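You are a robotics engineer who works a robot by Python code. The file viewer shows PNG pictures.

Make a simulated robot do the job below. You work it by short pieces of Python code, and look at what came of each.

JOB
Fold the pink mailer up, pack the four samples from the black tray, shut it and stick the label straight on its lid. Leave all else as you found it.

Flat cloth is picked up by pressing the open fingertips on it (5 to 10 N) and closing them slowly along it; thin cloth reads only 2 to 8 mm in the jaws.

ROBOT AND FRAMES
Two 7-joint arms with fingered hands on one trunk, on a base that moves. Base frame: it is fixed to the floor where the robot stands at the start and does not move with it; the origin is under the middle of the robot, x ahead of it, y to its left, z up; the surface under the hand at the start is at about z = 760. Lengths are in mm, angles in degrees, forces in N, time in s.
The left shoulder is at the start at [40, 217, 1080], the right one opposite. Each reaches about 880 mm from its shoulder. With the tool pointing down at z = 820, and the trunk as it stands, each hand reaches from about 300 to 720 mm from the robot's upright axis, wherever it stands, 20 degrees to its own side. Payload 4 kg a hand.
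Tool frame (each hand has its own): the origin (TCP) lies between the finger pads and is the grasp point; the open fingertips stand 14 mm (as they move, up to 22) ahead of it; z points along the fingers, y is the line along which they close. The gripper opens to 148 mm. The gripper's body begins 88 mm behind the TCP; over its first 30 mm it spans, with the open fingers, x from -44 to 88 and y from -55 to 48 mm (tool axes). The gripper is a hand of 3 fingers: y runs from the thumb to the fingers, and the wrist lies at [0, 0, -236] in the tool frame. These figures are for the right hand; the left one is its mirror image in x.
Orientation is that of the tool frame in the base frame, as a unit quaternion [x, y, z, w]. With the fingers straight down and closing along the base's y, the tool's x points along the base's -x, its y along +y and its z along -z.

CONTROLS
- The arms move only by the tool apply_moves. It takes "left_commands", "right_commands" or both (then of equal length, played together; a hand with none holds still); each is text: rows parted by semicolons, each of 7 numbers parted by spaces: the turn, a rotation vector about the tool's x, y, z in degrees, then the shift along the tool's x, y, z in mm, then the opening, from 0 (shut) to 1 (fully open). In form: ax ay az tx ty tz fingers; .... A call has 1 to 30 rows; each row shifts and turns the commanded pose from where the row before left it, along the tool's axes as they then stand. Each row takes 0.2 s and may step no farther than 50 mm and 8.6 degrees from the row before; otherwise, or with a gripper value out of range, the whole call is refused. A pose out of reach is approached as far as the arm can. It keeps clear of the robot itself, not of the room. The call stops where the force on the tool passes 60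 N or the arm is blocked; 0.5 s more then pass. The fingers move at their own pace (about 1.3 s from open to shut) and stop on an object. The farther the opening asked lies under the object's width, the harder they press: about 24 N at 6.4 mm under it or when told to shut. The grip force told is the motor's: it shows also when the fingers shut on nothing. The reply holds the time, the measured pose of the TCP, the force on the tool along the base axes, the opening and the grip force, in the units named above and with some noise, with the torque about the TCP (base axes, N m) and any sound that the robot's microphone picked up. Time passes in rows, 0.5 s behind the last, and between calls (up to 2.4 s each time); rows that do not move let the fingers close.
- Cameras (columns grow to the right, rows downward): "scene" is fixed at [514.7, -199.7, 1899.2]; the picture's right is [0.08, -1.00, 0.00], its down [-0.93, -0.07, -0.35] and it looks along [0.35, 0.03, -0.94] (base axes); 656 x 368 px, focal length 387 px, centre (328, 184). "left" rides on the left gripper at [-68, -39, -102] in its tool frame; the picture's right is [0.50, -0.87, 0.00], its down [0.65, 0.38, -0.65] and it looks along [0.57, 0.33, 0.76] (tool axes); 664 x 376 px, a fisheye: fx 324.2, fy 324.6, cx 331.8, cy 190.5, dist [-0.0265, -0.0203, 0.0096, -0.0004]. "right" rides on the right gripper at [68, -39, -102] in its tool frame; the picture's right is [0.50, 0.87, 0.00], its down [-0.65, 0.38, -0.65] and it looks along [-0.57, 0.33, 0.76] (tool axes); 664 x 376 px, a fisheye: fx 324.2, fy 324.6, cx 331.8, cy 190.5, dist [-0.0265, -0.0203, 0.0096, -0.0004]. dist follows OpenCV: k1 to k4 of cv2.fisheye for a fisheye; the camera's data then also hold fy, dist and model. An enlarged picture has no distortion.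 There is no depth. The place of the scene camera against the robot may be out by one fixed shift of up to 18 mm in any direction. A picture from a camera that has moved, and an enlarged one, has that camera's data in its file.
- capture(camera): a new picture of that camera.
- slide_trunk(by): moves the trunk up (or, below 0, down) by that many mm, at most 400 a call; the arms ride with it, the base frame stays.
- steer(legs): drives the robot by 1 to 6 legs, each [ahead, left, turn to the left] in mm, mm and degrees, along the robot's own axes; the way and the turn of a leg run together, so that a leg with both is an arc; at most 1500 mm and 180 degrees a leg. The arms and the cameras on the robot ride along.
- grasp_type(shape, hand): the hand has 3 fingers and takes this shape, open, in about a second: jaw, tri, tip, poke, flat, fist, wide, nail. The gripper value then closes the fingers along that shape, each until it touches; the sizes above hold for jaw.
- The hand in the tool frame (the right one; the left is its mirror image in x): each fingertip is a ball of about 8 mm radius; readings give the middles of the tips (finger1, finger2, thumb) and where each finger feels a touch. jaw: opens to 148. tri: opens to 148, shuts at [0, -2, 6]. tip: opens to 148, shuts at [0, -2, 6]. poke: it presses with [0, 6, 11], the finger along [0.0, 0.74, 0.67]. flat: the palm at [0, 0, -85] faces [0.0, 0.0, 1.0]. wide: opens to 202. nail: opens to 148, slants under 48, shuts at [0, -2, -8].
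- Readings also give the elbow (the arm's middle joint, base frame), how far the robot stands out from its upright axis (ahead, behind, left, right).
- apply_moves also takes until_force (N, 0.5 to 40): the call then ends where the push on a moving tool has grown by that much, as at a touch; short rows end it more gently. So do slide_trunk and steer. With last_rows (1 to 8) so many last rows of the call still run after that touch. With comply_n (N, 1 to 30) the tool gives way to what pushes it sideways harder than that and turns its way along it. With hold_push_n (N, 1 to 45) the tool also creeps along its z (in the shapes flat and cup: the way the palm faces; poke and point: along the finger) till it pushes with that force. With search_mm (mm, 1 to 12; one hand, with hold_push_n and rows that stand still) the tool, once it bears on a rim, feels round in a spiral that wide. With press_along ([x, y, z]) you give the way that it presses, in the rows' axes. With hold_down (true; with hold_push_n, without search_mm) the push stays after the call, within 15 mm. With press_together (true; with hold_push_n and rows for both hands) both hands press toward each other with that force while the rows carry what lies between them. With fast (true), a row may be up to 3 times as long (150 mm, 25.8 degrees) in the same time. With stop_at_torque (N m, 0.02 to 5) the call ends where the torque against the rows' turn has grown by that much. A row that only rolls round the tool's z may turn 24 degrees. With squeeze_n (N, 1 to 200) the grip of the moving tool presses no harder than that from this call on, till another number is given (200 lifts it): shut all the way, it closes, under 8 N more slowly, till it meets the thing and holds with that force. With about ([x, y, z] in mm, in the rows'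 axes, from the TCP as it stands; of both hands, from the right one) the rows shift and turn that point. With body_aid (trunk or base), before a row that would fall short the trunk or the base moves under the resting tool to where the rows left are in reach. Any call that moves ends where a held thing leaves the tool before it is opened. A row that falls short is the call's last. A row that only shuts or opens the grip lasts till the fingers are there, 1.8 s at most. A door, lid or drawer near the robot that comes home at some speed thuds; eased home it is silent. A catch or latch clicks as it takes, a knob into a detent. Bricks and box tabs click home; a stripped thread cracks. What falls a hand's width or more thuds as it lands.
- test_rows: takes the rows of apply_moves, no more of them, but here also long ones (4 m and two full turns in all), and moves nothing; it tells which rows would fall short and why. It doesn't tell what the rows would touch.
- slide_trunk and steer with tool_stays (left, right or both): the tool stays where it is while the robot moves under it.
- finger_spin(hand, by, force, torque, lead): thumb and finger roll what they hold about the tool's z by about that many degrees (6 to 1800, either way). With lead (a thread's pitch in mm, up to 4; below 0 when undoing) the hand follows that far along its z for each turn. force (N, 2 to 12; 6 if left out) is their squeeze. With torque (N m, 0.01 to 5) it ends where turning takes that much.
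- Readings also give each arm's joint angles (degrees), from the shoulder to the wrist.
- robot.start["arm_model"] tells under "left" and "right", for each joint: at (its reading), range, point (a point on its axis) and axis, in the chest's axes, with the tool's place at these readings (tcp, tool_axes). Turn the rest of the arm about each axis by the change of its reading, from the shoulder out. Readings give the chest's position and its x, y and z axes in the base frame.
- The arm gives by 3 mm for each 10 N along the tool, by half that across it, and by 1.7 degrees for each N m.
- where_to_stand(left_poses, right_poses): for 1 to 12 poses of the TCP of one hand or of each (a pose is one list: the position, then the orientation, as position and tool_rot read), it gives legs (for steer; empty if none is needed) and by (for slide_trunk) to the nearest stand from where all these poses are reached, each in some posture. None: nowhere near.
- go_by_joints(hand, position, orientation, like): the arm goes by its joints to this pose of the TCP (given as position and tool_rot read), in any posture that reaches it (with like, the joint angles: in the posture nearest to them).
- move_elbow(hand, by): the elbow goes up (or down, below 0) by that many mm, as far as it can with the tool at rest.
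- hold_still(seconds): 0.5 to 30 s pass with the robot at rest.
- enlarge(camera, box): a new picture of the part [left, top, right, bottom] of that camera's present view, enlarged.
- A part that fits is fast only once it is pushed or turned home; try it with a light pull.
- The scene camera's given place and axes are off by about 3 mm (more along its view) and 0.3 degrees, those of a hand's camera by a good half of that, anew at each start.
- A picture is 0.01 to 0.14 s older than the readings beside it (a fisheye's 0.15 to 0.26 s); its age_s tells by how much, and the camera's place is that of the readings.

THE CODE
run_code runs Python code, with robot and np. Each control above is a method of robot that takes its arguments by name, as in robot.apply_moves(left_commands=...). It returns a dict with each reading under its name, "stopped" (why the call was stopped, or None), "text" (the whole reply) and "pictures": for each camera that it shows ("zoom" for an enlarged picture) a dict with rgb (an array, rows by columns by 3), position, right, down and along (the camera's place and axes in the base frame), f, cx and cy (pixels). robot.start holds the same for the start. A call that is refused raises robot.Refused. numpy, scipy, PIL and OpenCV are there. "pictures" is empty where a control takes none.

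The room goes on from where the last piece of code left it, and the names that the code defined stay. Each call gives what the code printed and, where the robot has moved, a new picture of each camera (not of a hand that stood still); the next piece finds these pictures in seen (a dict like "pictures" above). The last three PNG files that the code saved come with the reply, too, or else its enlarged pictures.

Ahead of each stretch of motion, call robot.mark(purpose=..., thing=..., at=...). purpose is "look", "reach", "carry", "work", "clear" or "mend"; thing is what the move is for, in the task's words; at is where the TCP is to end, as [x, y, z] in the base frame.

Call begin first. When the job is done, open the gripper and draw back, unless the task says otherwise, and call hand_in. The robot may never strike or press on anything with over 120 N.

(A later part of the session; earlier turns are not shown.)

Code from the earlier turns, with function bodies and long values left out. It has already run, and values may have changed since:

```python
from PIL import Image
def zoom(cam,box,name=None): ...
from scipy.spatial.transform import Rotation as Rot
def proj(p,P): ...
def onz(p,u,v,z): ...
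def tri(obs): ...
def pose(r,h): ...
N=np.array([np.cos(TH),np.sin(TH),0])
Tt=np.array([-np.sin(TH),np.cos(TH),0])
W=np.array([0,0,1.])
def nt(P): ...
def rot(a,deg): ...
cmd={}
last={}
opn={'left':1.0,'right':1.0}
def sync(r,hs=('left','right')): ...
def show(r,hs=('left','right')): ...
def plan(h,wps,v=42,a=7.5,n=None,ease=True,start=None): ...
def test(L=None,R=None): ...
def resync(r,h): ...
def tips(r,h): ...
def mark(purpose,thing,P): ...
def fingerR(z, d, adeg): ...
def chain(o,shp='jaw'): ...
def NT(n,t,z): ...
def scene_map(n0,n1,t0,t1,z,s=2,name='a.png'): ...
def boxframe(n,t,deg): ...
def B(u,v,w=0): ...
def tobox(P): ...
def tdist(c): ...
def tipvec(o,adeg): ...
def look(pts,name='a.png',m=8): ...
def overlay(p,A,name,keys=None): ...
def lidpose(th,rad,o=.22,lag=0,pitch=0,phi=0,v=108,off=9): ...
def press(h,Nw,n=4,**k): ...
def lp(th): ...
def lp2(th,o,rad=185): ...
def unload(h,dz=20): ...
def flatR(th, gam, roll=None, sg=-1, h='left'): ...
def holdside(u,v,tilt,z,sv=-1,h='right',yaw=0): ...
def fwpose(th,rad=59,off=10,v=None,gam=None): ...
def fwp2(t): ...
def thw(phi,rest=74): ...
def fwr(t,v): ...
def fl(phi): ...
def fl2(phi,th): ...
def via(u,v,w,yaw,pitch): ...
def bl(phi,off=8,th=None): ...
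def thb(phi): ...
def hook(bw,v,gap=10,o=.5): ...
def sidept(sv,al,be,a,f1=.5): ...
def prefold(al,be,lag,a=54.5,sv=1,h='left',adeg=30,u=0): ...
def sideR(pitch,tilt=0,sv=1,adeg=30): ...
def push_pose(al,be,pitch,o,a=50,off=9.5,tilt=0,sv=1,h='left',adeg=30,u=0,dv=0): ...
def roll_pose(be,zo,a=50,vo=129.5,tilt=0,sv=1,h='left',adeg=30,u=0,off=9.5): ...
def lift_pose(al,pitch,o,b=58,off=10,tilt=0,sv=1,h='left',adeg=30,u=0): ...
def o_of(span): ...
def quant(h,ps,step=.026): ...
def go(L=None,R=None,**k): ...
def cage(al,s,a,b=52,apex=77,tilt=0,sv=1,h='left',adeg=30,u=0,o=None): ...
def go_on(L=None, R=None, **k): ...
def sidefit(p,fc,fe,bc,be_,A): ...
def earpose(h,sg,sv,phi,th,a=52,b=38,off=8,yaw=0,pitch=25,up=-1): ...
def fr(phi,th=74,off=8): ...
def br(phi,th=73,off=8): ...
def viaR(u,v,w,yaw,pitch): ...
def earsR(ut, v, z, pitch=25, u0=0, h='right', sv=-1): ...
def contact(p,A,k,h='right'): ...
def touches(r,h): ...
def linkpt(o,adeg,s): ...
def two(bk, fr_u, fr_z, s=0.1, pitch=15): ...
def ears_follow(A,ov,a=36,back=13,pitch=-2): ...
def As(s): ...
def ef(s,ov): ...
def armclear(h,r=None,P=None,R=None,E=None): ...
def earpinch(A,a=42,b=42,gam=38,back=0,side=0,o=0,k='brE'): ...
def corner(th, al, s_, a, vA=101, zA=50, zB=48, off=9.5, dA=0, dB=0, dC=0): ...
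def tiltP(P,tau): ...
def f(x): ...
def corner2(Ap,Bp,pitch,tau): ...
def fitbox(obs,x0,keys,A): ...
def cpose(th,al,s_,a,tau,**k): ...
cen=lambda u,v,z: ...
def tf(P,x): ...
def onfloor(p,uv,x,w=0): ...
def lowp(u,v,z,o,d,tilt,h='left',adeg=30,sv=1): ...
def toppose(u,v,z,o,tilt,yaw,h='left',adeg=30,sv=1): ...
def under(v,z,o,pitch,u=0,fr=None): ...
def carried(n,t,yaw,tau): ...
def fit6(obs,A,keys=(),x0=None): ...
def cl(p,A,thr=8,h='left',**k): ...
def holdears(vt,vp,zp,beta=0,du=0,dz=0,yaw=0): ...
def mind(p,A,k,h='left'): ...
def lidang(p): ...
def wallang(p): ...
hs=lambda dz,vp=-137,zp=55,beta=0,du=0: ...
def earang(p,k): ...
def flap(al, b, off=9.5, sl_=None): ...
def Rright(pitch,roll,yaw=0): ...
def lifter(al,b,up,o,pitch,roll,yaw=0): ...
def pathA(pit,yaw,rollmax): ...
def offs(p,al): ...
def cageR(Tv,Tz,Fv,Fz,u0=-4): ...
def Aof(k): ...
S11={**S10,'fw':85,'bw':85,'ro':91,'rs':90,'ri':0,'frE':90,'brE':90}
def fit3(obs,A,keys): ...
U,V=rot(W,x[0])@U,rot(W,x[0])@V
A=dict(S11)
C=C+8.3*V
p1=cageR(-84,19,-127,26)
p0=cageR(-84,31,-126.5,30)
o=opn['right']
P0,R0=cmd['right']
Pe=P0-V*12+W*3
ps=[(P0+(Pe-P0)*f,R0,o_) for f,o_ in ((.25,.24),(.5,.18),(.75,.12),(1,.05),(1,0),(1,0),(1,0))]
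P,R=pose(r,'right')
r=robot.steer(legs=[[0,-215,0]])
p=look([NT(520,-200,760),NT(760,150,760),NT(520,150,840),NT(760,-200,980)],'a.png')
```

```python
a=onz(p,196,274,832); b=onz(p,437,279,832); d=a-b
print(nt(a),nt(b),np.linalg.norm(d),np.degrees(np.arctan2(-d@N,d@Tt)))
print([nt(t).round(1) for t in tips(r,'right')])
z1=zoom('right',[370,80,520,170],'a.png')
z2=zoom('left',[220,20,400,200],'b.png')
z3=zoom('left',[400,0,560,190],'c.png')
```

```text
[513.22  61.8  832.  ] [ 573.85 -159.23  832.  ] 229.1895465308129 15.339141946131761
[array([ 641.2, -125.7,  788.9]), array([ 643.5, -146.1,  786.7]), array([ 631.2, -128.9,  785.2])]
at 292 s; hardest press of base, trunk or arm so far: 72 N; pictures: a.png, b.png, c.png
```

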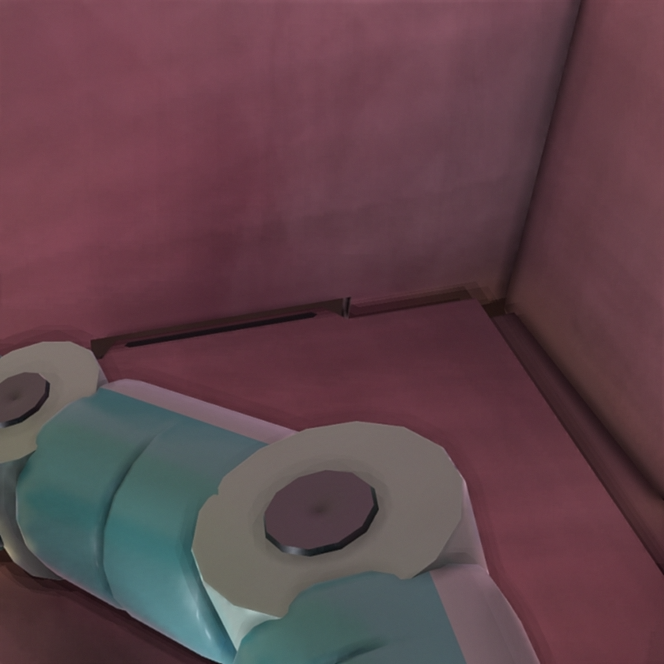

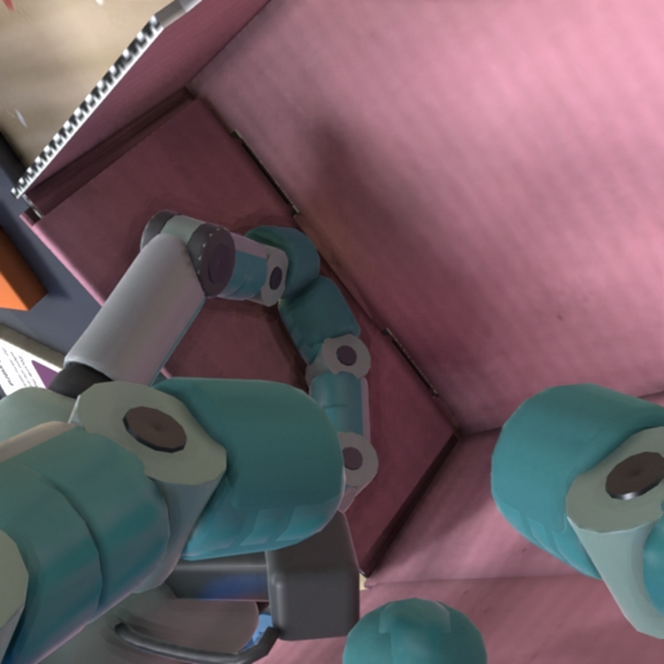

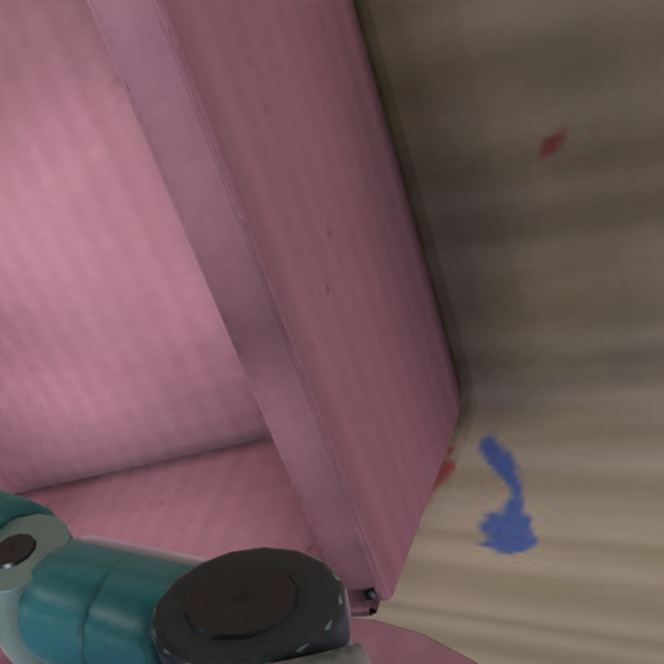

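```python
P0,R0=cmd['right']; piv=tips(r,'right').mean(0)
Rz=rot(W,-15.3); P1=piv+Rz@(P0-piv)-N*22; R1=Rz@R0
ps=plan('right',[(P1,R1,0)],v=8,a=4)+[(P1-W*2,R1,0),(P1-W*4,R1,0),(P1-W*5,R1,0)]
mark('work','pink mailer, right inner wall',P1-W*5)
r=go(R=ps)
print([nt(t).round(1) for t in tips(r,'right')])
```

```text
t 293.8 stopped: None
  right P [ 576.2 -260.3  786.4] nt [ 617.73 -134.81  786.4 ] F(n,t,w) [-1.7  -0.16  4.6 ] tq [0.01 0.02 0.01] w 16.3 g 23.8 q [  93.    8. -119.   84. -108.   85.  -90.]
     err [-1.26 -0.7   1.5 ] [0.21 0.14 0.04]
  >> right_touch: [-, [-5.8, 4.0, 3.3], -]
  >> right joints allow a turn about the tool's z of: [290.0, -80.0]
  >> hardest press of base, trunk or arm so far: 72 N
  >> stops so far: 2, the hardest at 61 N
[array([ 619.6, -126.5,  785.8]), array([ 617.7, -147.2,  784.9]), array([ 609.6, -128.1,  781.7])]
at 294 s; hardest press of base, trunk or arm so far: 72 N; pictures: scene, right
```

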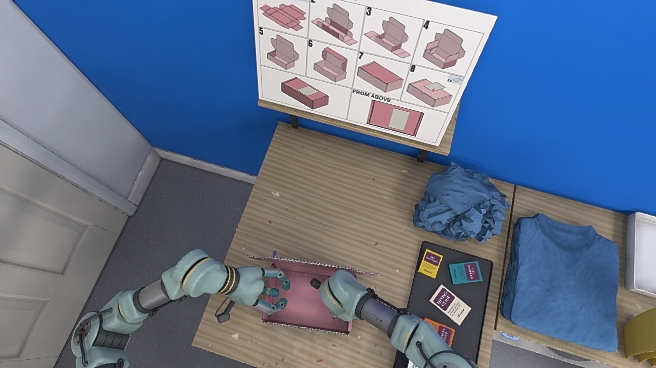

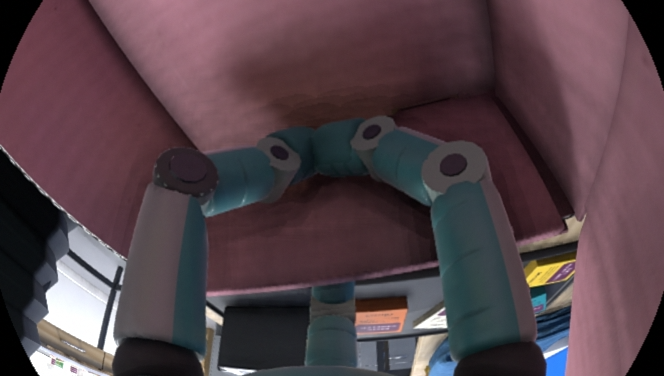

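```python
P0,R0=cmd['right']
mark('work','pink mailer, right inner wall',P0+W*2)
ps=[(P0+W*1,R0,.14),(P0+W*2,R0,.2),(P0+W*2,R0,.22),(P0+W*2,R0,.22)]
r=go(R=ps)
print([nt(t).round(1) for t in tips(r,'right')])
z1=zoom('right',[170,40,540,300],'a.png')
z2=zoom('left',[220,20,400,200],'b.png')
```

```text
t 295.2 stopped: None
  right P [ 575.3 -260.9  786.1] nt [ 616.97 -135.59  786.1 ] F(n,t,w) [0.25 0.77 0.2 ] tq [-0.01 -0.01  0.03] w 30.2 g 0.0 q [  93.    8. -119.   84. -108.   85.  -90.]
     err [-2.16 -1.3  -0.8 ] [0.19 0.25 0.15]
  >> left_mean force: [-0.1, 0.27, -0.3]
  >> right_mean force: [-0.49, 0.66, 0.27]
  >> right_touch: [[16.5, 17.2, 6.9], -, -]
  >> right joints allow a turn about the tool's z of: [290.0, -80.0]
  >> hardest press of base, trunk or arm so far: 72 N
  >> stops so far: 2, the hardest at 61 N
[array([ 639.4, -128.3,  778. ]), array([ 612.2, -158.8,  784.1]), array([ 600.5, -121.7,  778.2])]
at 295 s; hardest press of base, trunk or arm so far: 72 N; pictures: scene, right, a.png, b.png
```

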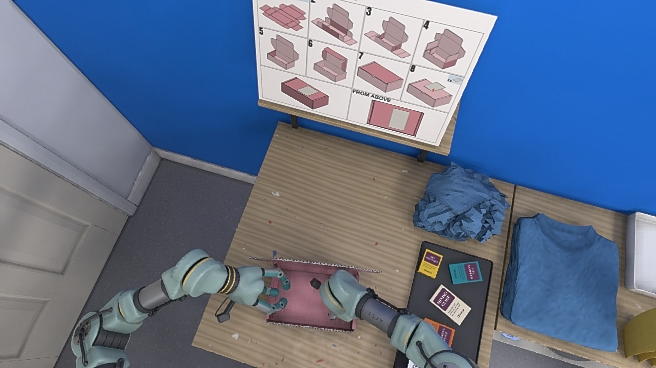

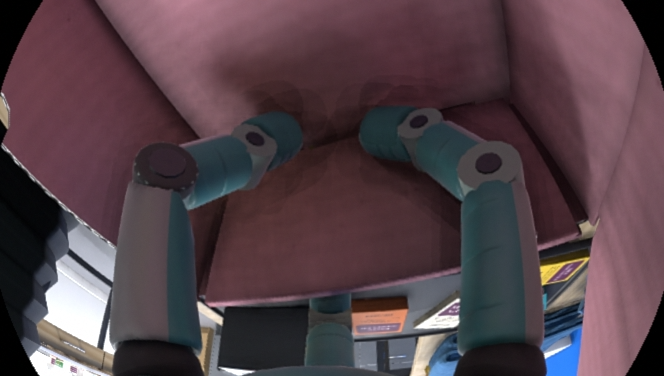

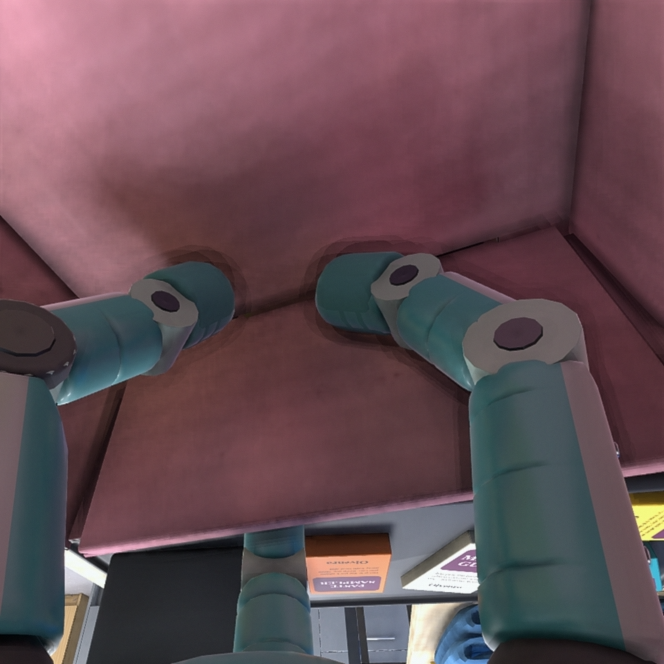

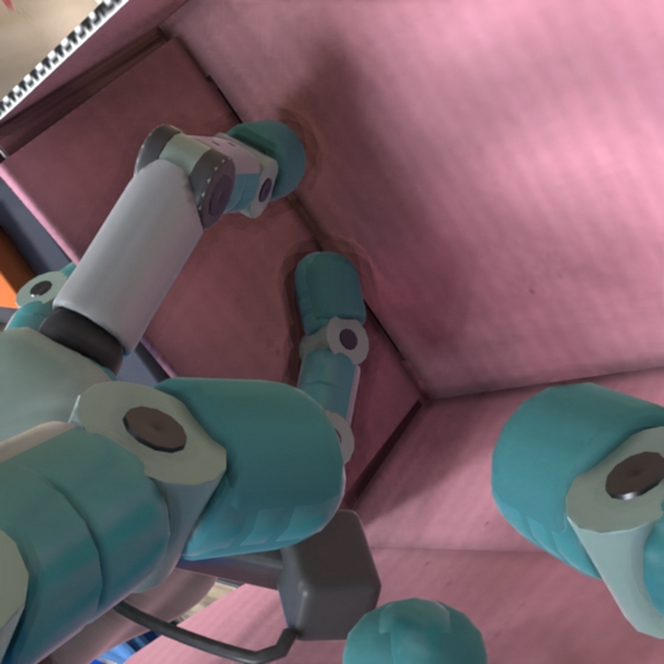

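```python
print(r['text'][-600:])
z1=zoom('right',[425,85,525,135],'a.png')
z2=zoom('left',[255,22,305,72],'b.png')
z3=zoom('left',[305,90,355,140],'c.png')
```

```text
, 5.9], [-20.0, 11.6, 5.8], [0.4, -22.1, 6.3]]
right_touch: [[16.5, 17.2, 6.9], -, -]
right_joint angles: [93.4, 8.2, -118.8, 84.1, -108.2, 84.7, -89.5]
right_elbow: [440.0, -429.6, 1147.8]
right joints allow a turn about the tool's z of: [290.0, -80.0]
trunk travel left (down, up): [-311.0, 195.0]
robot x, y, heading: [97.6, -104.9, -12.2]
stands out: [570.0, 276.0, 542.0, 315.0]
chest position: [102.5, -105.5, 1140.0]
chest axes: [[0.9771, -0.2129, -0.0047], [0.2129, 0.9771, -0.0012], [0.0049, 0.0002, 1.0]]
hardest press of base, trunk or arm so far: 72 N
stops so far: 2, the hardest at 61 N
at 295 s; hardest press of base, trunk or arm so far: 72 N; pictures: a.png, b.png, c.png
```

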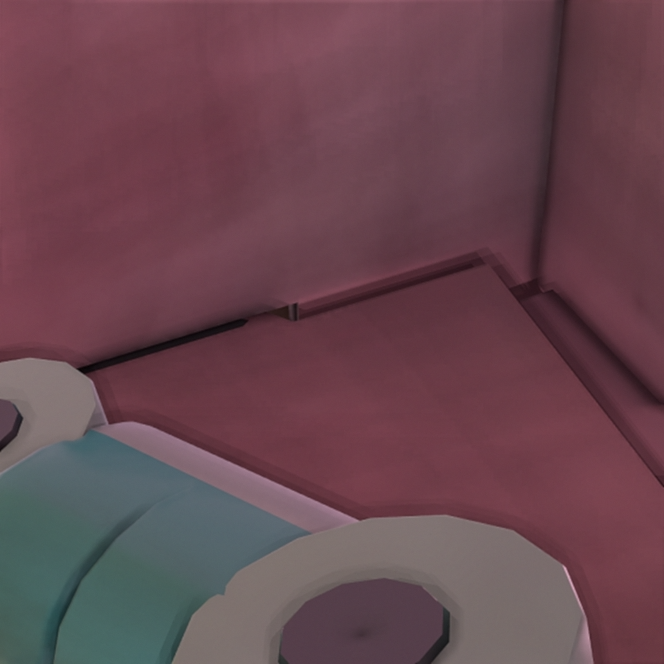

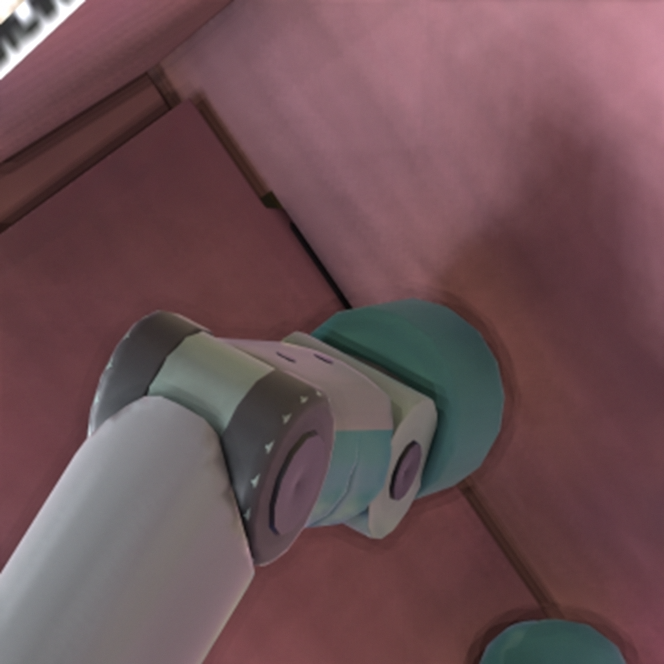

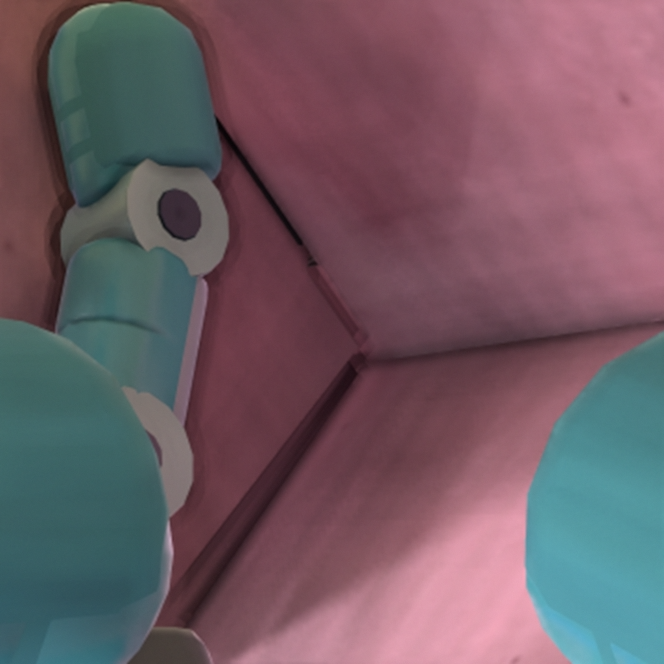

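```python
p=look([NT(520,-200,760),NT(740,130,760),NT(520,130,840),NT(740,-200,980)],'a.png')
pr=seen['right'] if 'right' in seen else robot.capture(camera='right')['pictures']['right']
pz=zoom('right',[170,40,540,300],'b.png')
for uv in [(84,556),(300,527),(650,476)]:
    print(uv,nt(onz(pz,*uv,833.5)).round(1))
for uv in [(555,227),(245,317)]:
    print(uv,nt(onz(pz,*uv,765)).round(1))
```

```text
(84, 556) [ 560.1 -157.   833.5]
(300, 527) [ 621.1 -147.7  833.5]
(650, 476) [ 690.2 -135.2  833.5]
(555, 227) [ 695.9 -126.2  765. ]
(245, 317) [ 605.8 -141.4  765. ]
at 295 s; hardest press of base, trunk or arm so far: 72 N; pictures: a.png, b.png
```

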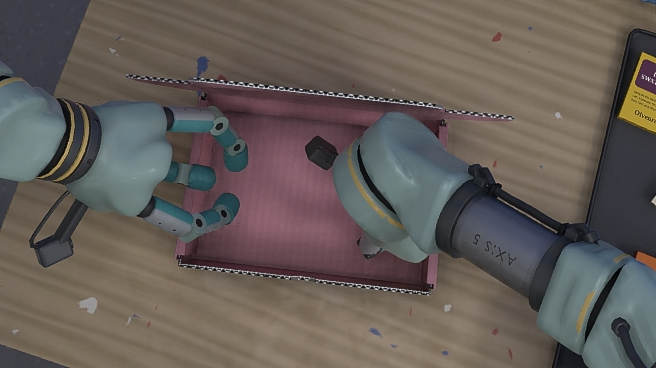

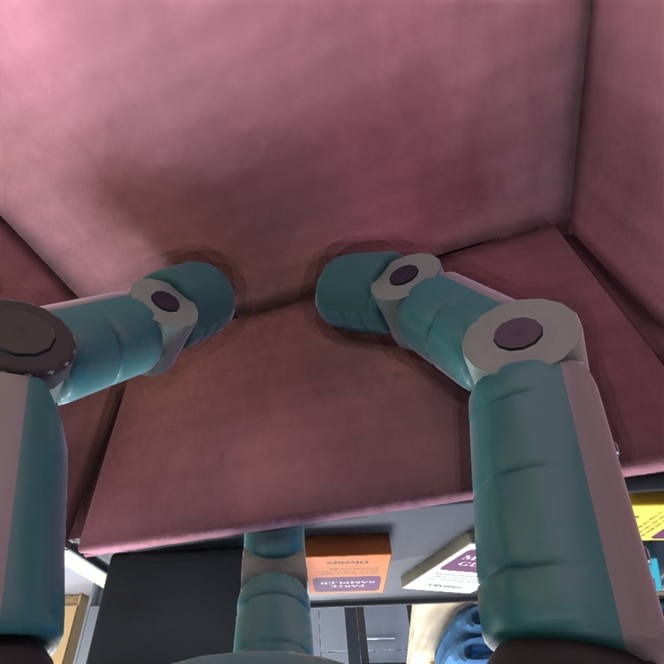

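```python
C,U,V=boxframe(608.6,-29.2,9.5)
A=dict(S11); A.update(ri=90,ro=90,rs=90,fw=86,bw=86,lid=4)
print([tobox(t).round(1) for t in tips(r,'right')])
sync(r,['right']); o=opn['right']=0.2
def ptop(v,z,tilt=6,u0=-2,o=0.2):
    d=-V*np.cos(np.radians(tilt))+W*np.sin(np.radians(tilt)); zz=-W*np.cos(np.radians(tilt))-V*np.sin(np.radians(tilt))
    R=fingerR(zz,d,150); mid=(tipvec(o,30)+tipvec(o,270))/2
    return B(u0,v,z)-R@mid,R,o
w=[ptop(-96,45,8,-6),ptop(-96,78),ptop(-103,90),ptop(-112,89)]
ps=plan('right',w,v=25)
for q in ps: print(tobox(q[0]).round(),cl(q,A,3,'right',other=('left',)+pose(r,'left')+(0.15,)))
test(R=ps)
```

```text
[array([  14.1, -102.8,   17. ]), array([ -17.9, -128.5,   23.1]), array([-23.3, -89.9,  17.2])]
[  -9. -106.   26.] ['brE:tip30 2', 'ri:tip30 -2']
[  -8. -106.   32.] ['ri:tip30 0']
[  -7. -106.   43.] ['ri:tip30 3']
[  -6. -106.   55.] []
[  -2. -107.   77.] []
[  -2. -113.   97.] []
[  -2. -123.   96.] []
test 7 every row is in reach
right fingertips at the last pose, as now bent (base frame): [[603.0, -266.0, 851.0], [581.0, -301.0, 854.0], [564.0, -266.0, 851.0]]
at 295 s; hardest press of base, trunk or arm so far: 72 N; pictures: scene
```

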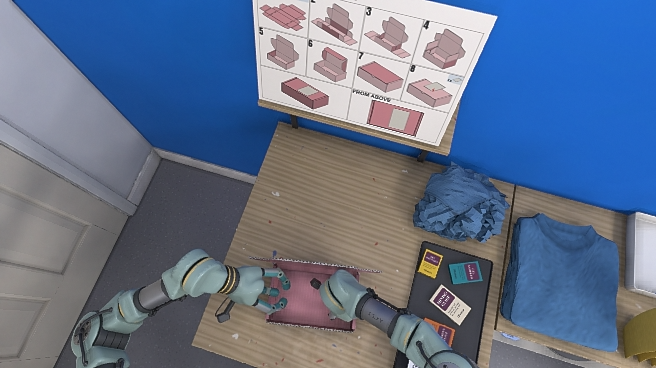

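```python
mark('reach','pink mailer, top of the right wall',w[-1][0])
r=go(R=ps)
print([tobox(t).round(1) for t in tips(r,'right')])
pz=zoom('right',[170,20,500,260],'a.png')
overlay(pz,A,'b.png',['rs','ri','floor','fw','bw'])
```

```text
t 297.1 stopped: None
  right P [ 579.8 -277.2  857.8] nt [ 624.76 -150.6   857.8 ] F(n,t,w) [-0.24  0.15 -0.7 ] tq [ 0.02 -0.03 -0.01] w 30.2 g 0.0 q [ 102.   14. -118.   92. -105.   84. -109.]
     err [-2.08  0.4   0.64] [-0.16 -0.24 -0.05]
  >> right joints allow a turn about the tool's z of: [310.0, -60.0]
  >> hardest press of base, trunk or arm so far: 72 N
  >> stops so far: 2, the hardest at 61 N
[array([  16.3, -112.7,   89.2]), array([  -4.2, -145.1,   93.6]), array([ -23.5, -111.7,   89.1])]
at 297 s; hardest press of base, trunk or arm so far: 72 N; pictures: scene, right, a.png, b.png
```

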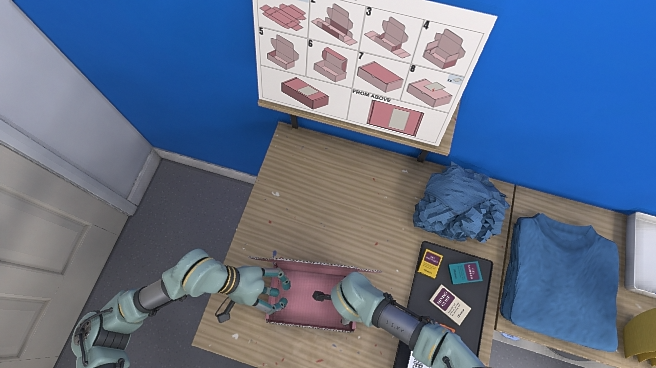

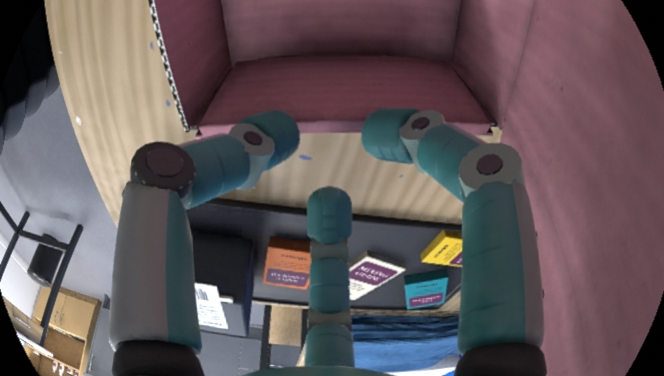

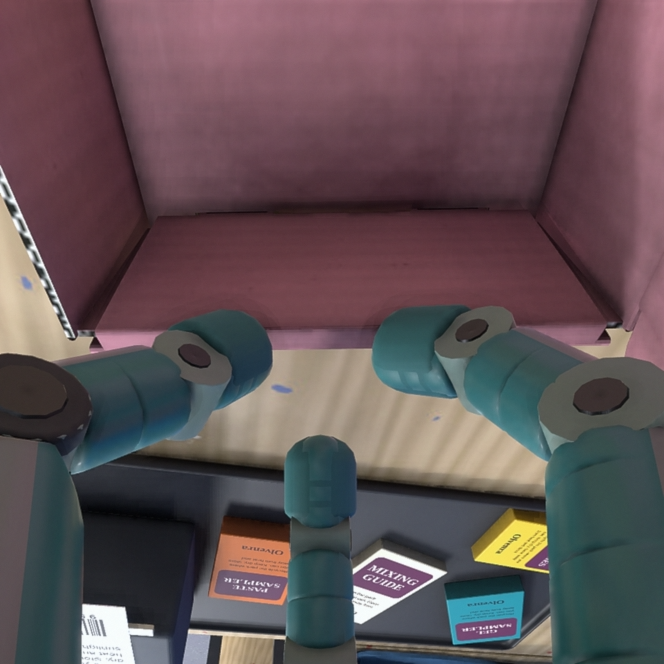

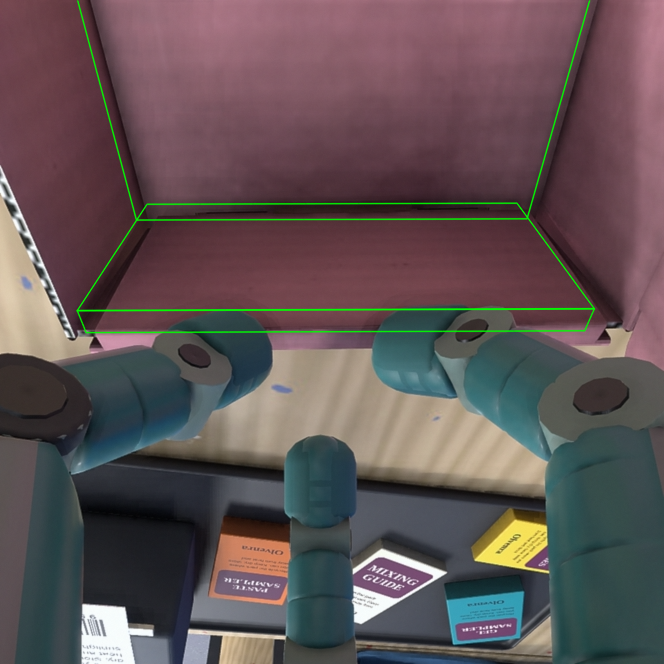

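```python
for z in (832,833.5,835):
    print(z,[tobox(onz(pz,*uv,z)).round(1) for uv in [(95,330),(330,329),(612,324),(92,349),(330,348),(610,342)]])
print([tobox(onz(pz,*uv,763.5)).round(1) for uv in [(160,215),(330,211),(530,209)]])
```

```text
832 [array([ -65.7, -115.1,   71. ]), array([  -1.5, -115.1,   71. ]), array([  75.2, -113.8,   71. ]), array([ -68.6, -121.5,   71. ]), array([  -1.4, -121.5,   71. ]), array([  77.1, -119.8,   71. ])]
833.5 [array([ -64.9, -114.1,   72.5]), array([  -1.5, -114.1,   72.5]), array([  74.2, -112.8,   72.5]), array([ -67.8, -120.4,   72.5]), array([  -1.5, -120.4,   72.5]), array([  76.1, -118.7,   72.5])]
835 [array([ -64.1, -113.1,   74. ]), array([  -1.5, -113. ,   74. ]), array([  73.2, -111.8,   74. ]), array([ -66.9, -119.3,   74. ]), array([  -1.5, -119.2,   74. ]), array([  75. , -117.6,   74. ])]
[array([ -62. , -113.3,    2.5]), array([  -0.6, -112.1,    2.5]), array([  71.3, -111.6,    2.5])]
at 297 s; hardest press of base, trunk or arm so far: 72 N; pictures: none, as the robot has not moved
```

```python
C=C+4.5*U-2.8*V
wa=ptop(-112.3,85,u0=0); wb=ptop(-112.3,70,u0=0)
ps=plan('right',[wa],v=8,ease=False)+plan('right',[wb],v=3,ease=False,start=wa)
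mark('work','pink mailer, top of the right wall',ptop(-112.3,79)[0])
r=go(R=ps,until_force=12)
print([tobox(t).round(1) for t in tips(r,'right')],touches(r,'right'))
pz=zoom('right',[170,20,500,260],'a.png')
```

```text
t 299.1 stopped: stopped in row 7 (right hand): the force on the tool changed by as much as was asked; the commanded pose now lies on the row's line, as far along as the tool got
  right P [ 588.4 -280.   849.8] nt [ 633.76 -151.55  849.8 ] F(n,t,w) [0.12 1.35 3.4 ] tq [0.   0.08 0.  ] w 29.0 g 0.1 q [ 101.   13. -118.   90. -105.   83. -111.]
     err [ 0.16  0.98 11.64] [ 0.15 -0.33  0.11]
  >> right_touch: [-, -, [0.6, -25.0, 14.9]]
  >> right joints allow a turn about the tool's z of: [310.0, -60.0]
  >> heard: click, click
  >> hardest press of base, trunk or arm so far: 72 N
  >> stops so far: 2, the hardest at 61 N
  >> stopped in row 7 (right hand): the force on the tool changed by as much as was asked; the commanded pose now lies on the row's line, as far along as the tool got
[array([  19.4, -111.4,   81.1]), array([   0.1, -144.7,   85.5]), array([ -19.3, -111.3,   81.2])] [None, None, array([ -21.2, -110.6,   72.5])]
at 299 s; hardest press of base, trunk or arm so far: 72 N; pictures: scene, right, a.png
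```

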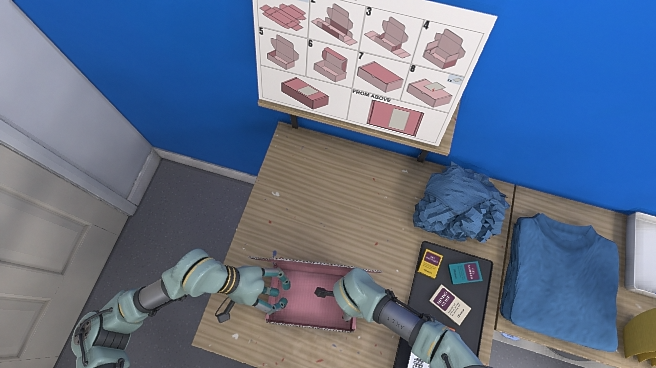

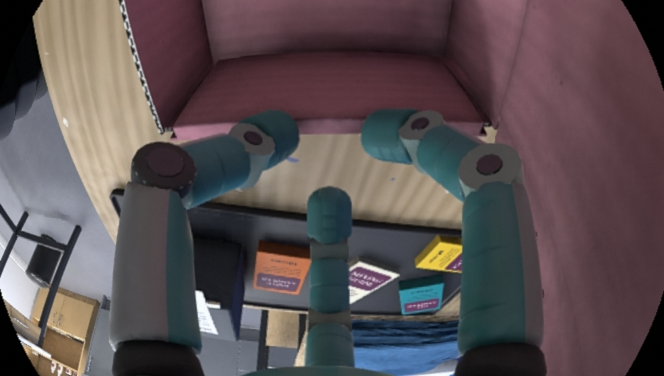

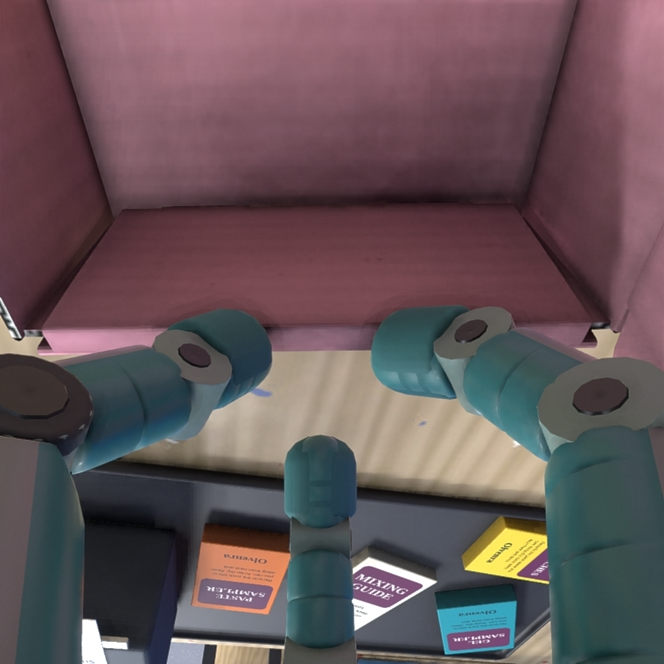

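```python
resync(r,'right'); print(cmd['right'][0],pose(r,'right')[0])
ps=scene_map(520,880,-540,-260,777,s=3,name='a.png')
z1=zoom('right',[235,215,475,335],'b.png')
pT=look([NT(540,-290,770),NT(860,-290,770),NT(860,-520,770),NT(540,-520,770)],'c.png')
```

```text
[ 588.34 -280.25  848.77] [ 588.4 -280.   849.8]
at 299 s; hardest press of base, trunk or arm so far: 72 N; pictures: a.png, b.png, c.png
```

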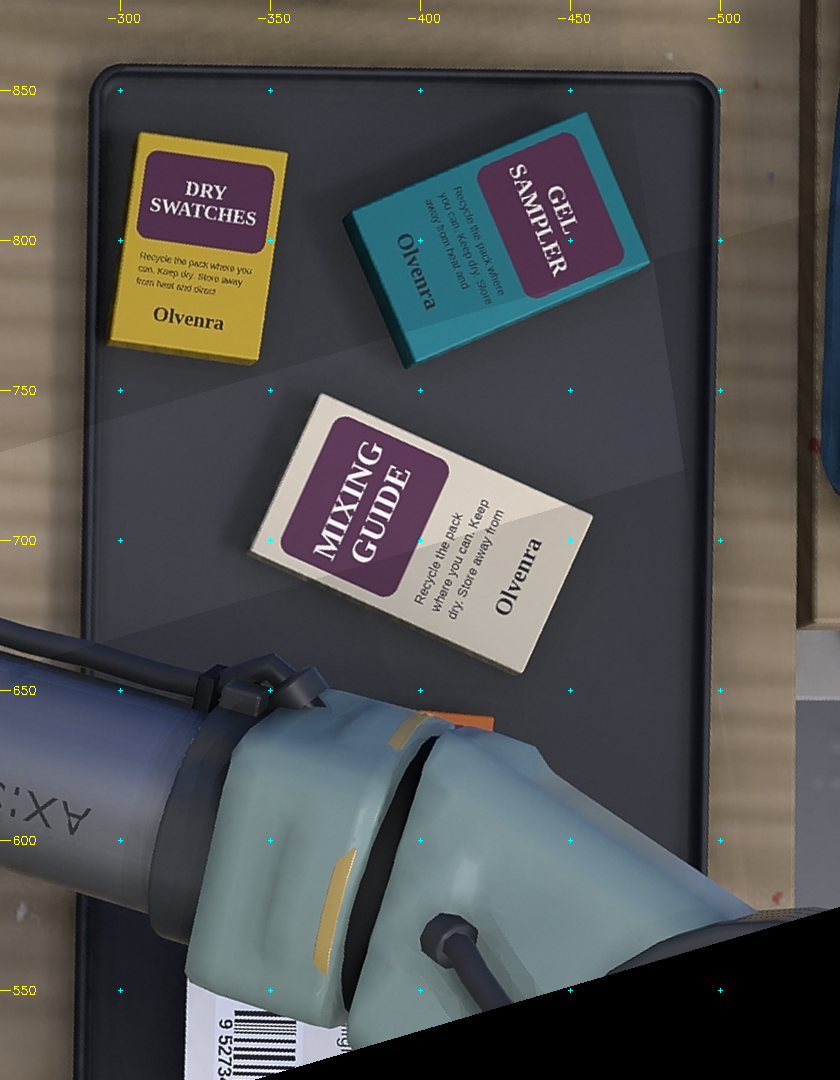

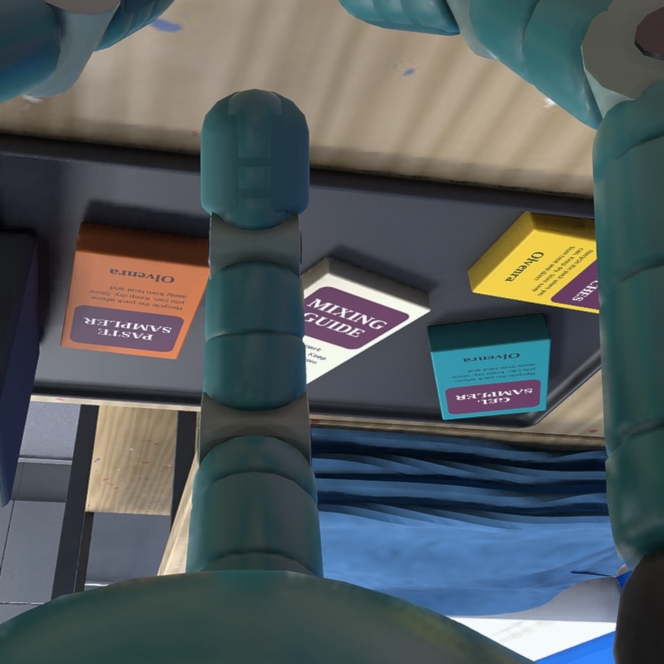

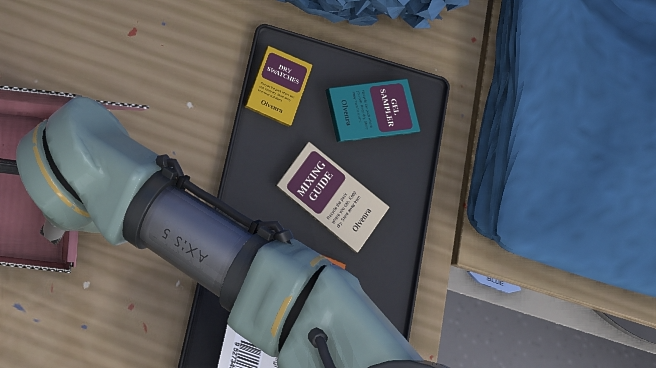

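```python
def o2p(x,y,z=777): return NT(850-(y-90)/3,-300-(x-120)/3,z)
psn=ps[0]
def tri2(xy,uv):
    s=proj(psn,o2p(*xy)); out=tri([(psn,*s),(z1,*uv)]); return out
for nm,lst in dict(teal=[((415,361),(430,353)),((353,211),(549,341)),((649,263),(443,419)),((587,113),(548,411))],yel=[((109,338),(528,236)),((258,359),(470,289))],cream=[((252,550),(330,272)),((322,394),(429,307))],org=[((493,716),(175,358))]).items():
    for xy,uv in lst:
        o_=tri2(xy,uv); P_=o_[0] if isinstance(o_,tuple) else o_
        print(nm,nt(P_).round(1),o_[1] if isinstance(o_,tuple) else '')
```

```text
teal [ 759.5 -398.4  777.2] [0.24669244254443315, 0.2466924425442902]
teal [ 809.7 -377.5  777.4] [0.0661560308850599, 0.06615603088508502]
teal [ 792.7 -476.3  776.8] [0.2223398497776548, 0.22233984977769006]
teal [ 843.3 -454.9  777.8] [1.1784706908079188, 1.1784706908078963]
yel [ 766.2 -297.1  776.4] [1.4703427493393697, 1.470342749339638]
yel [ 761.3 -347.3  771.6] [0.1923105176038863, 0.19231051760385484]
cream [ 698.1 -345.4  770.2] [0.3961435801406771, 0.39614358014082807]
cream [ 750.1 -369.1  769.5] [0.033658784193944136, 0.033658784193921806]
org [ 640.8 -424.6  776.2] [0.6883036361224109, 0.6883036361224334]
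at 299 s; hardest press of base, trunk or arm so far: 72 N; pictures: none, as the robot has not moved
```

```python
def under_z(P,uv):
    zs=np.arange(750,780,.1); d=[np.linalg.norm(proj(z1,np.array([P[0],P[1],z]))-np.array(uv)) for z in zs]; i=np.argmin(d); return zs[i].round(1),round(d[i],1)
print(under_z(NT(759.5,-398.4,0),(429,325)),under_z(NT(809.7,-377.5,0),(545,314)),under_z(NT(698.1,-345.4,0),(329,256)),under_z(NT(750.1,-369.1,0),(428,291)),under_z(NT(767.5,-297.5,0),(527,213)))
def rect(xys,z):
    Ps=np.array([nt(onz(psn,*proj(psn,o2p(*xy)),z)) for xy in xys]); c=Ps.mean(0)
    e1=(Ps[1]-Ps[0]+Ps[2]-Ps[3])/2; e2=(Ps[3]-Ps[0]+Ps[2]-Ps[1])/2
    print(c.round(1),'w %.1f l %.1f'%(np.linalg.norm(e1),np.linalg.norm(e2)),'long-axis deg',np.degrees(np.arctan2(e2[1],e2[0])).round(1))
    return dict(c=NT(*c),w=np.linalg.norm(e1),l=np.linalg.norm(e2),a=np.degrees(np.arctan2(e2[1],e2[0])),top=z)
SM={}
SM['teal']=rect([(415,361),(353,211),(587,113),(649,263)],777.3)
SM['yel']=rect([(109,338),(258,359),(288,153),(139,132)],773)
SM['cream']=rect([(252,550),(322,394),(593,516),(523,672)],770)
oc=[nt(onz(z1,*uv,776.5)) for uv in [(75,253),(62,345),(175,358)]]; print(np.round(oc,1))
for o_ in (0.3,0.45,0.55,0.65,0.8): print(o_,np.round(chain(o_),0).tolist())
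print(robot.start['arm_model']['right'])
```

```text
(np.float64(763.0), np.float64(3.0)) (np.float64(764.2), np.float64(3.4)) (np.float64(762.5), np.float64(1.0)) (np.float64(761.6), np.float64(1.8)) (np.float64(765.4), np.float64(0.9))
[ 801.  -426.9  777.3] w 54.1 l 84.5 long-axis deg -67.3
[ 799.2 -327.   773. ] w 50.3 l 69.6 long-axis deg -8.3
[ 703.4 -402.7  770. ] w 57.4 l 99.7 long-axis deg -114.2
[[ 593.2 -336.9  776.5]
 [ 586.8 -418.2  776.5]
 [ 640.  -423.8  776.5]]
0.3 [[35.0, -90.0], [57.0, -43.0], [42.0, -13.0], [30.0, 6.0]]
0.45 [[35.0, -90.0], [60.0, -45.0], [50.0, -15.0], [41.0, 6.0]]
0.55 [[35.0, -90.0], [61.0, -46.0], [55.0, -16.0], [49.0, 6.0]]
0.65 [[35.0, -90.0], [62.0, -47.0], [60.0, -17.0], [56.0, 6.0]]
0.8 [[35.0, -90.0], [63.0, -48.0], [67.0, -18.0], [67.0, 6.0]]
{'at': [100.45, 62.79, -77.27, 115.76, -127.59, 137.08, 93.86], 'range': [[-66.0, 170.0], [-23.0, 147.0], [-147.0, 147.0], [2.0, 144.0], [-164.0, 164.0], [-164.0, 164.0], [-172.0, 172.0]], 'point': [[35.2, -145.1, 1.2], [35.2, -215.2, 1.2], [84.4, -312.7, 10.7], [223.7, -526.6, 44.0], [294.1, -474.7, 78.1], [395.2, -325.8, 135.2], [395.6, -325.8, 80.2]], 'axis': [[0.0, -1.0, 0.0012], [0.1857, -0.0012, -0.9826], [0.4493, -0.8892, 0.086], [-0.3737, -0.0996, 0.9222], [0.5355, 0.7886, 0.3022], [-0.0544, 0.8634, -0.5016], [0.0078, -0.0011, -1.0]], 'slides': [False, False, False, False, False, False, False], 'tcp': [397.1, -326.0, -100.5], 'tool_axes': [[-1.0, -0.0001, -0.0078], [0.0, 1.0, -0.0011], [0.0078, -0.0011, -1.0]]}
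at 299 s; hardest press of base, trunk or arm so far: 72 N; pictures: none, as the robot has not moved
```

```python
z2=zoom('right',[160,205,330,375],'a.png')
im=np.asarray(z2['rgb']).astype(float); Image.fromarray(np.clip((im/255)**0.55*255,0,255).astype('uint8')).resize((1328,1328),Image.BICUBIC).save('a.png')
print(nt(onz(z1,35,232,763)),nt(onz(z1,40,340,763)))
```

```text
[ 574.9  -345.51  763.  ] [ 573.27 -443.12  763.  ]
at 299 s; hardest press of base, trunk or arm so far: 72 N; pictures: a.png
```

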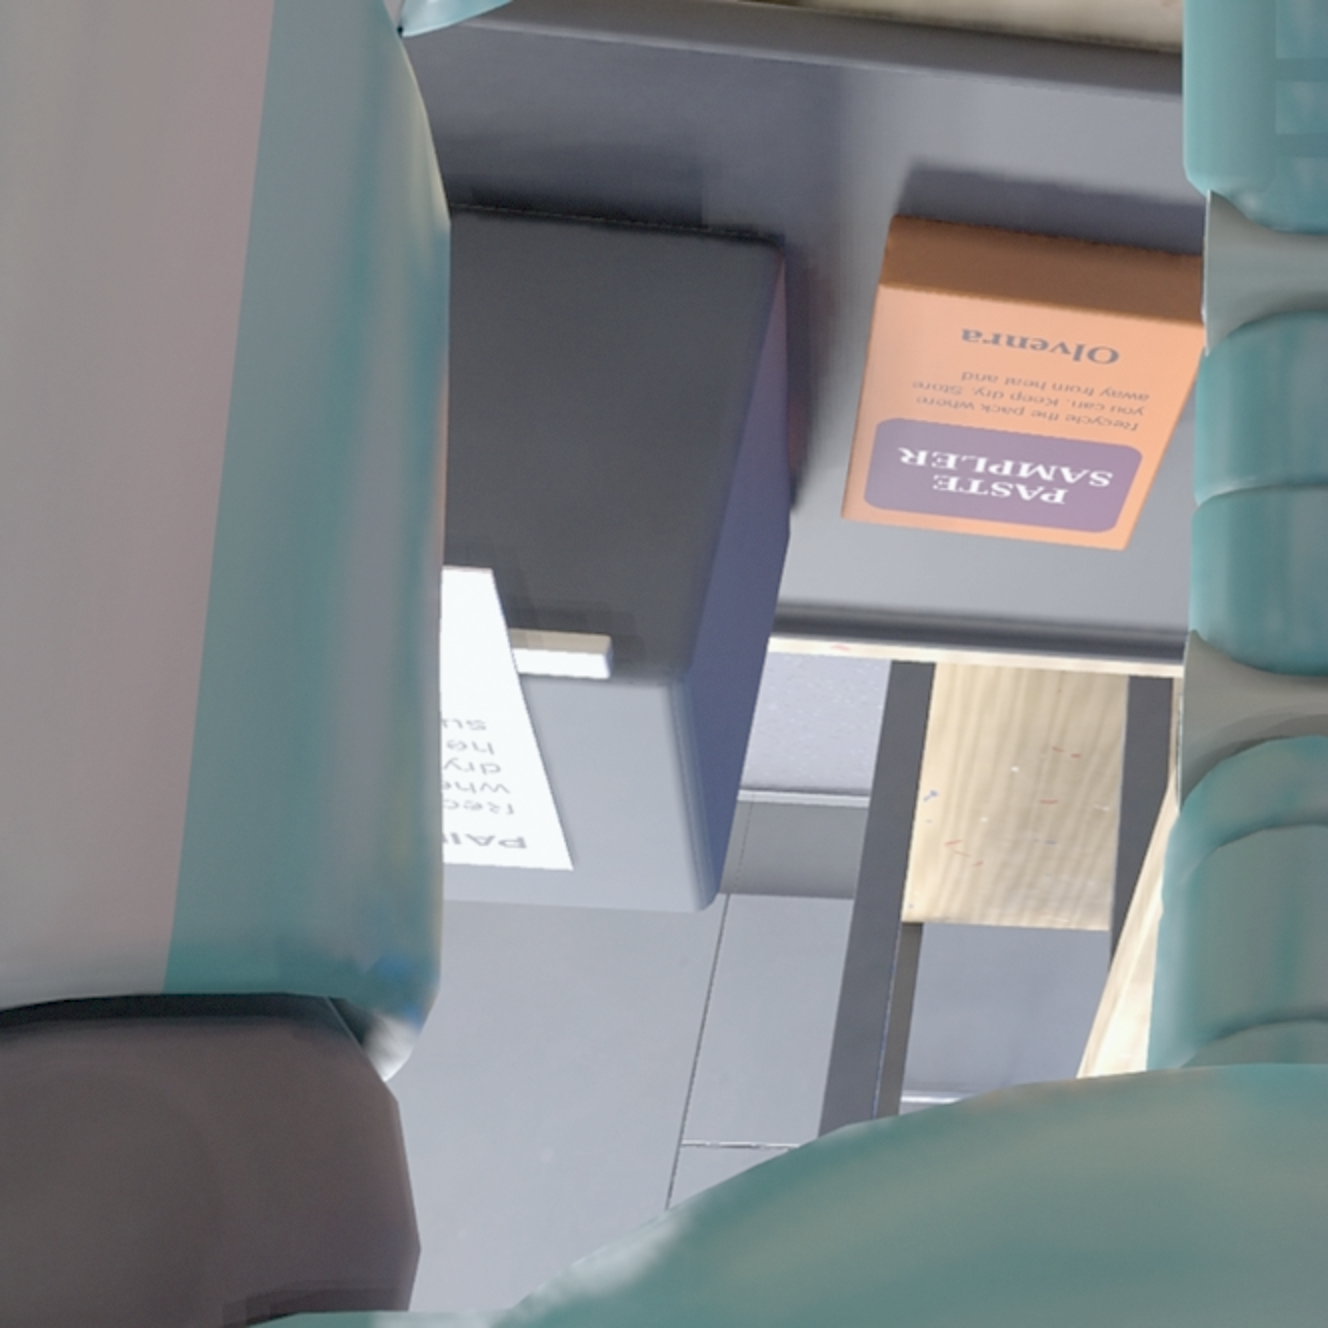

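```python
def dirn(a): return N*np.cos(np.radians(a))+Tt*np.sin(np.radians(a))
SM['org']=dict(c=NT(617.5,-379,776.5),w=54,l=85,a=-95,top=776.5)
ZF=762.7
def gpose(c,a,adeg,off,z=ZF+14.5):
    R=fingerR(-W,dirn(a),adeg); P=np.array([c[0],c[1],z])+off*dirn(a); return P,R
G={}
G['cream']=gpose(SM['cream']['c'],-114.2,150,15.6)
G['teal']=gpose(SM['teal']['c'],-67.3,150,9.8)
G['org']=gpose(SM['org']['c'],-5,30,10)
G['yel']=gpose(SM['yel']['c'],-98.3,150,15)
for k,(P,R) in G.items():
    print(k,nt(P).round())
    test(R=[(P+W*120,R,.5),(P,R,.5)])
poses=[list(map(float,P))+list(map(float,Rot.from_matrix(R).as_quat())) for P,R in G.values()]
Pb=B(0,-15,15); Rb=fingerR(-W,-V,150)
poses.append(list(map(float,Pb))+list(map(float,Rot.from_matrix(Rb).as_quat())))
print(robot.where_to_stand(right_poses=poses)['text'])
```

```text
cream [ 697. -417.  777.]
test 2 every row is in reach
right fingertips at the last pose, as now bent (base frame): [[617.0, -556.0, 771.0], [580.0, -572.0, 771.0], [585.0, -532.0, 771.0]]
teal [ 805. -436.  777.]
test 2 right hand would fall short: row 1, 2 (row 1: joint 7 at its end (1 is at the shoulder); short by 90.0 mm and 4.0 degrees; no clear posture reaches the last pose from here; it does with the base 100.0 mm ahead and 0.0 to the left; it does with the tool turned by [-10.0, -28.0, 0.0] degrees about the base axes; with body_aid the robot looks for a place from which the rows are in reach)
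right fingertips at the last pose, as now bent (base frame): [[712.0, -580.0, 771.0], [699.0, -617.0, 771.0], [674.0, -587.0, 771.0]]
org [ 627. -380.  777.]
test 2 every row is in reach
right fingertips at the last pose, as now bent (base frame): [[556.0, -509.0, 771.0], [517.0, -518.0, 771.0], [529.0, -480.0, 771.0]]
yel [ 797. -342.  777.]
test 2 right hand would fall short: row 2 (row 2: the arm is stretched; short by 41.0 mm and 0.0 degrees; the last pose is in reach with the trunk moved by -50.0 mm; with body_aid the robot looks for a place from which the rows are in reach)
right fingertips at the last pose, as now bent (base frame): [[730.0, -497.0, 771.0], [699.0, -523.0, 771.0], [693.0, -484.0, 771.0]]
legs: [[75.0, -75.0, 0.0], [0.0, 0.0, 15.0]]
by: -200.0
at 299 s; hardest press of base, trunk or arm so far: 72 N; pictures: scene
```

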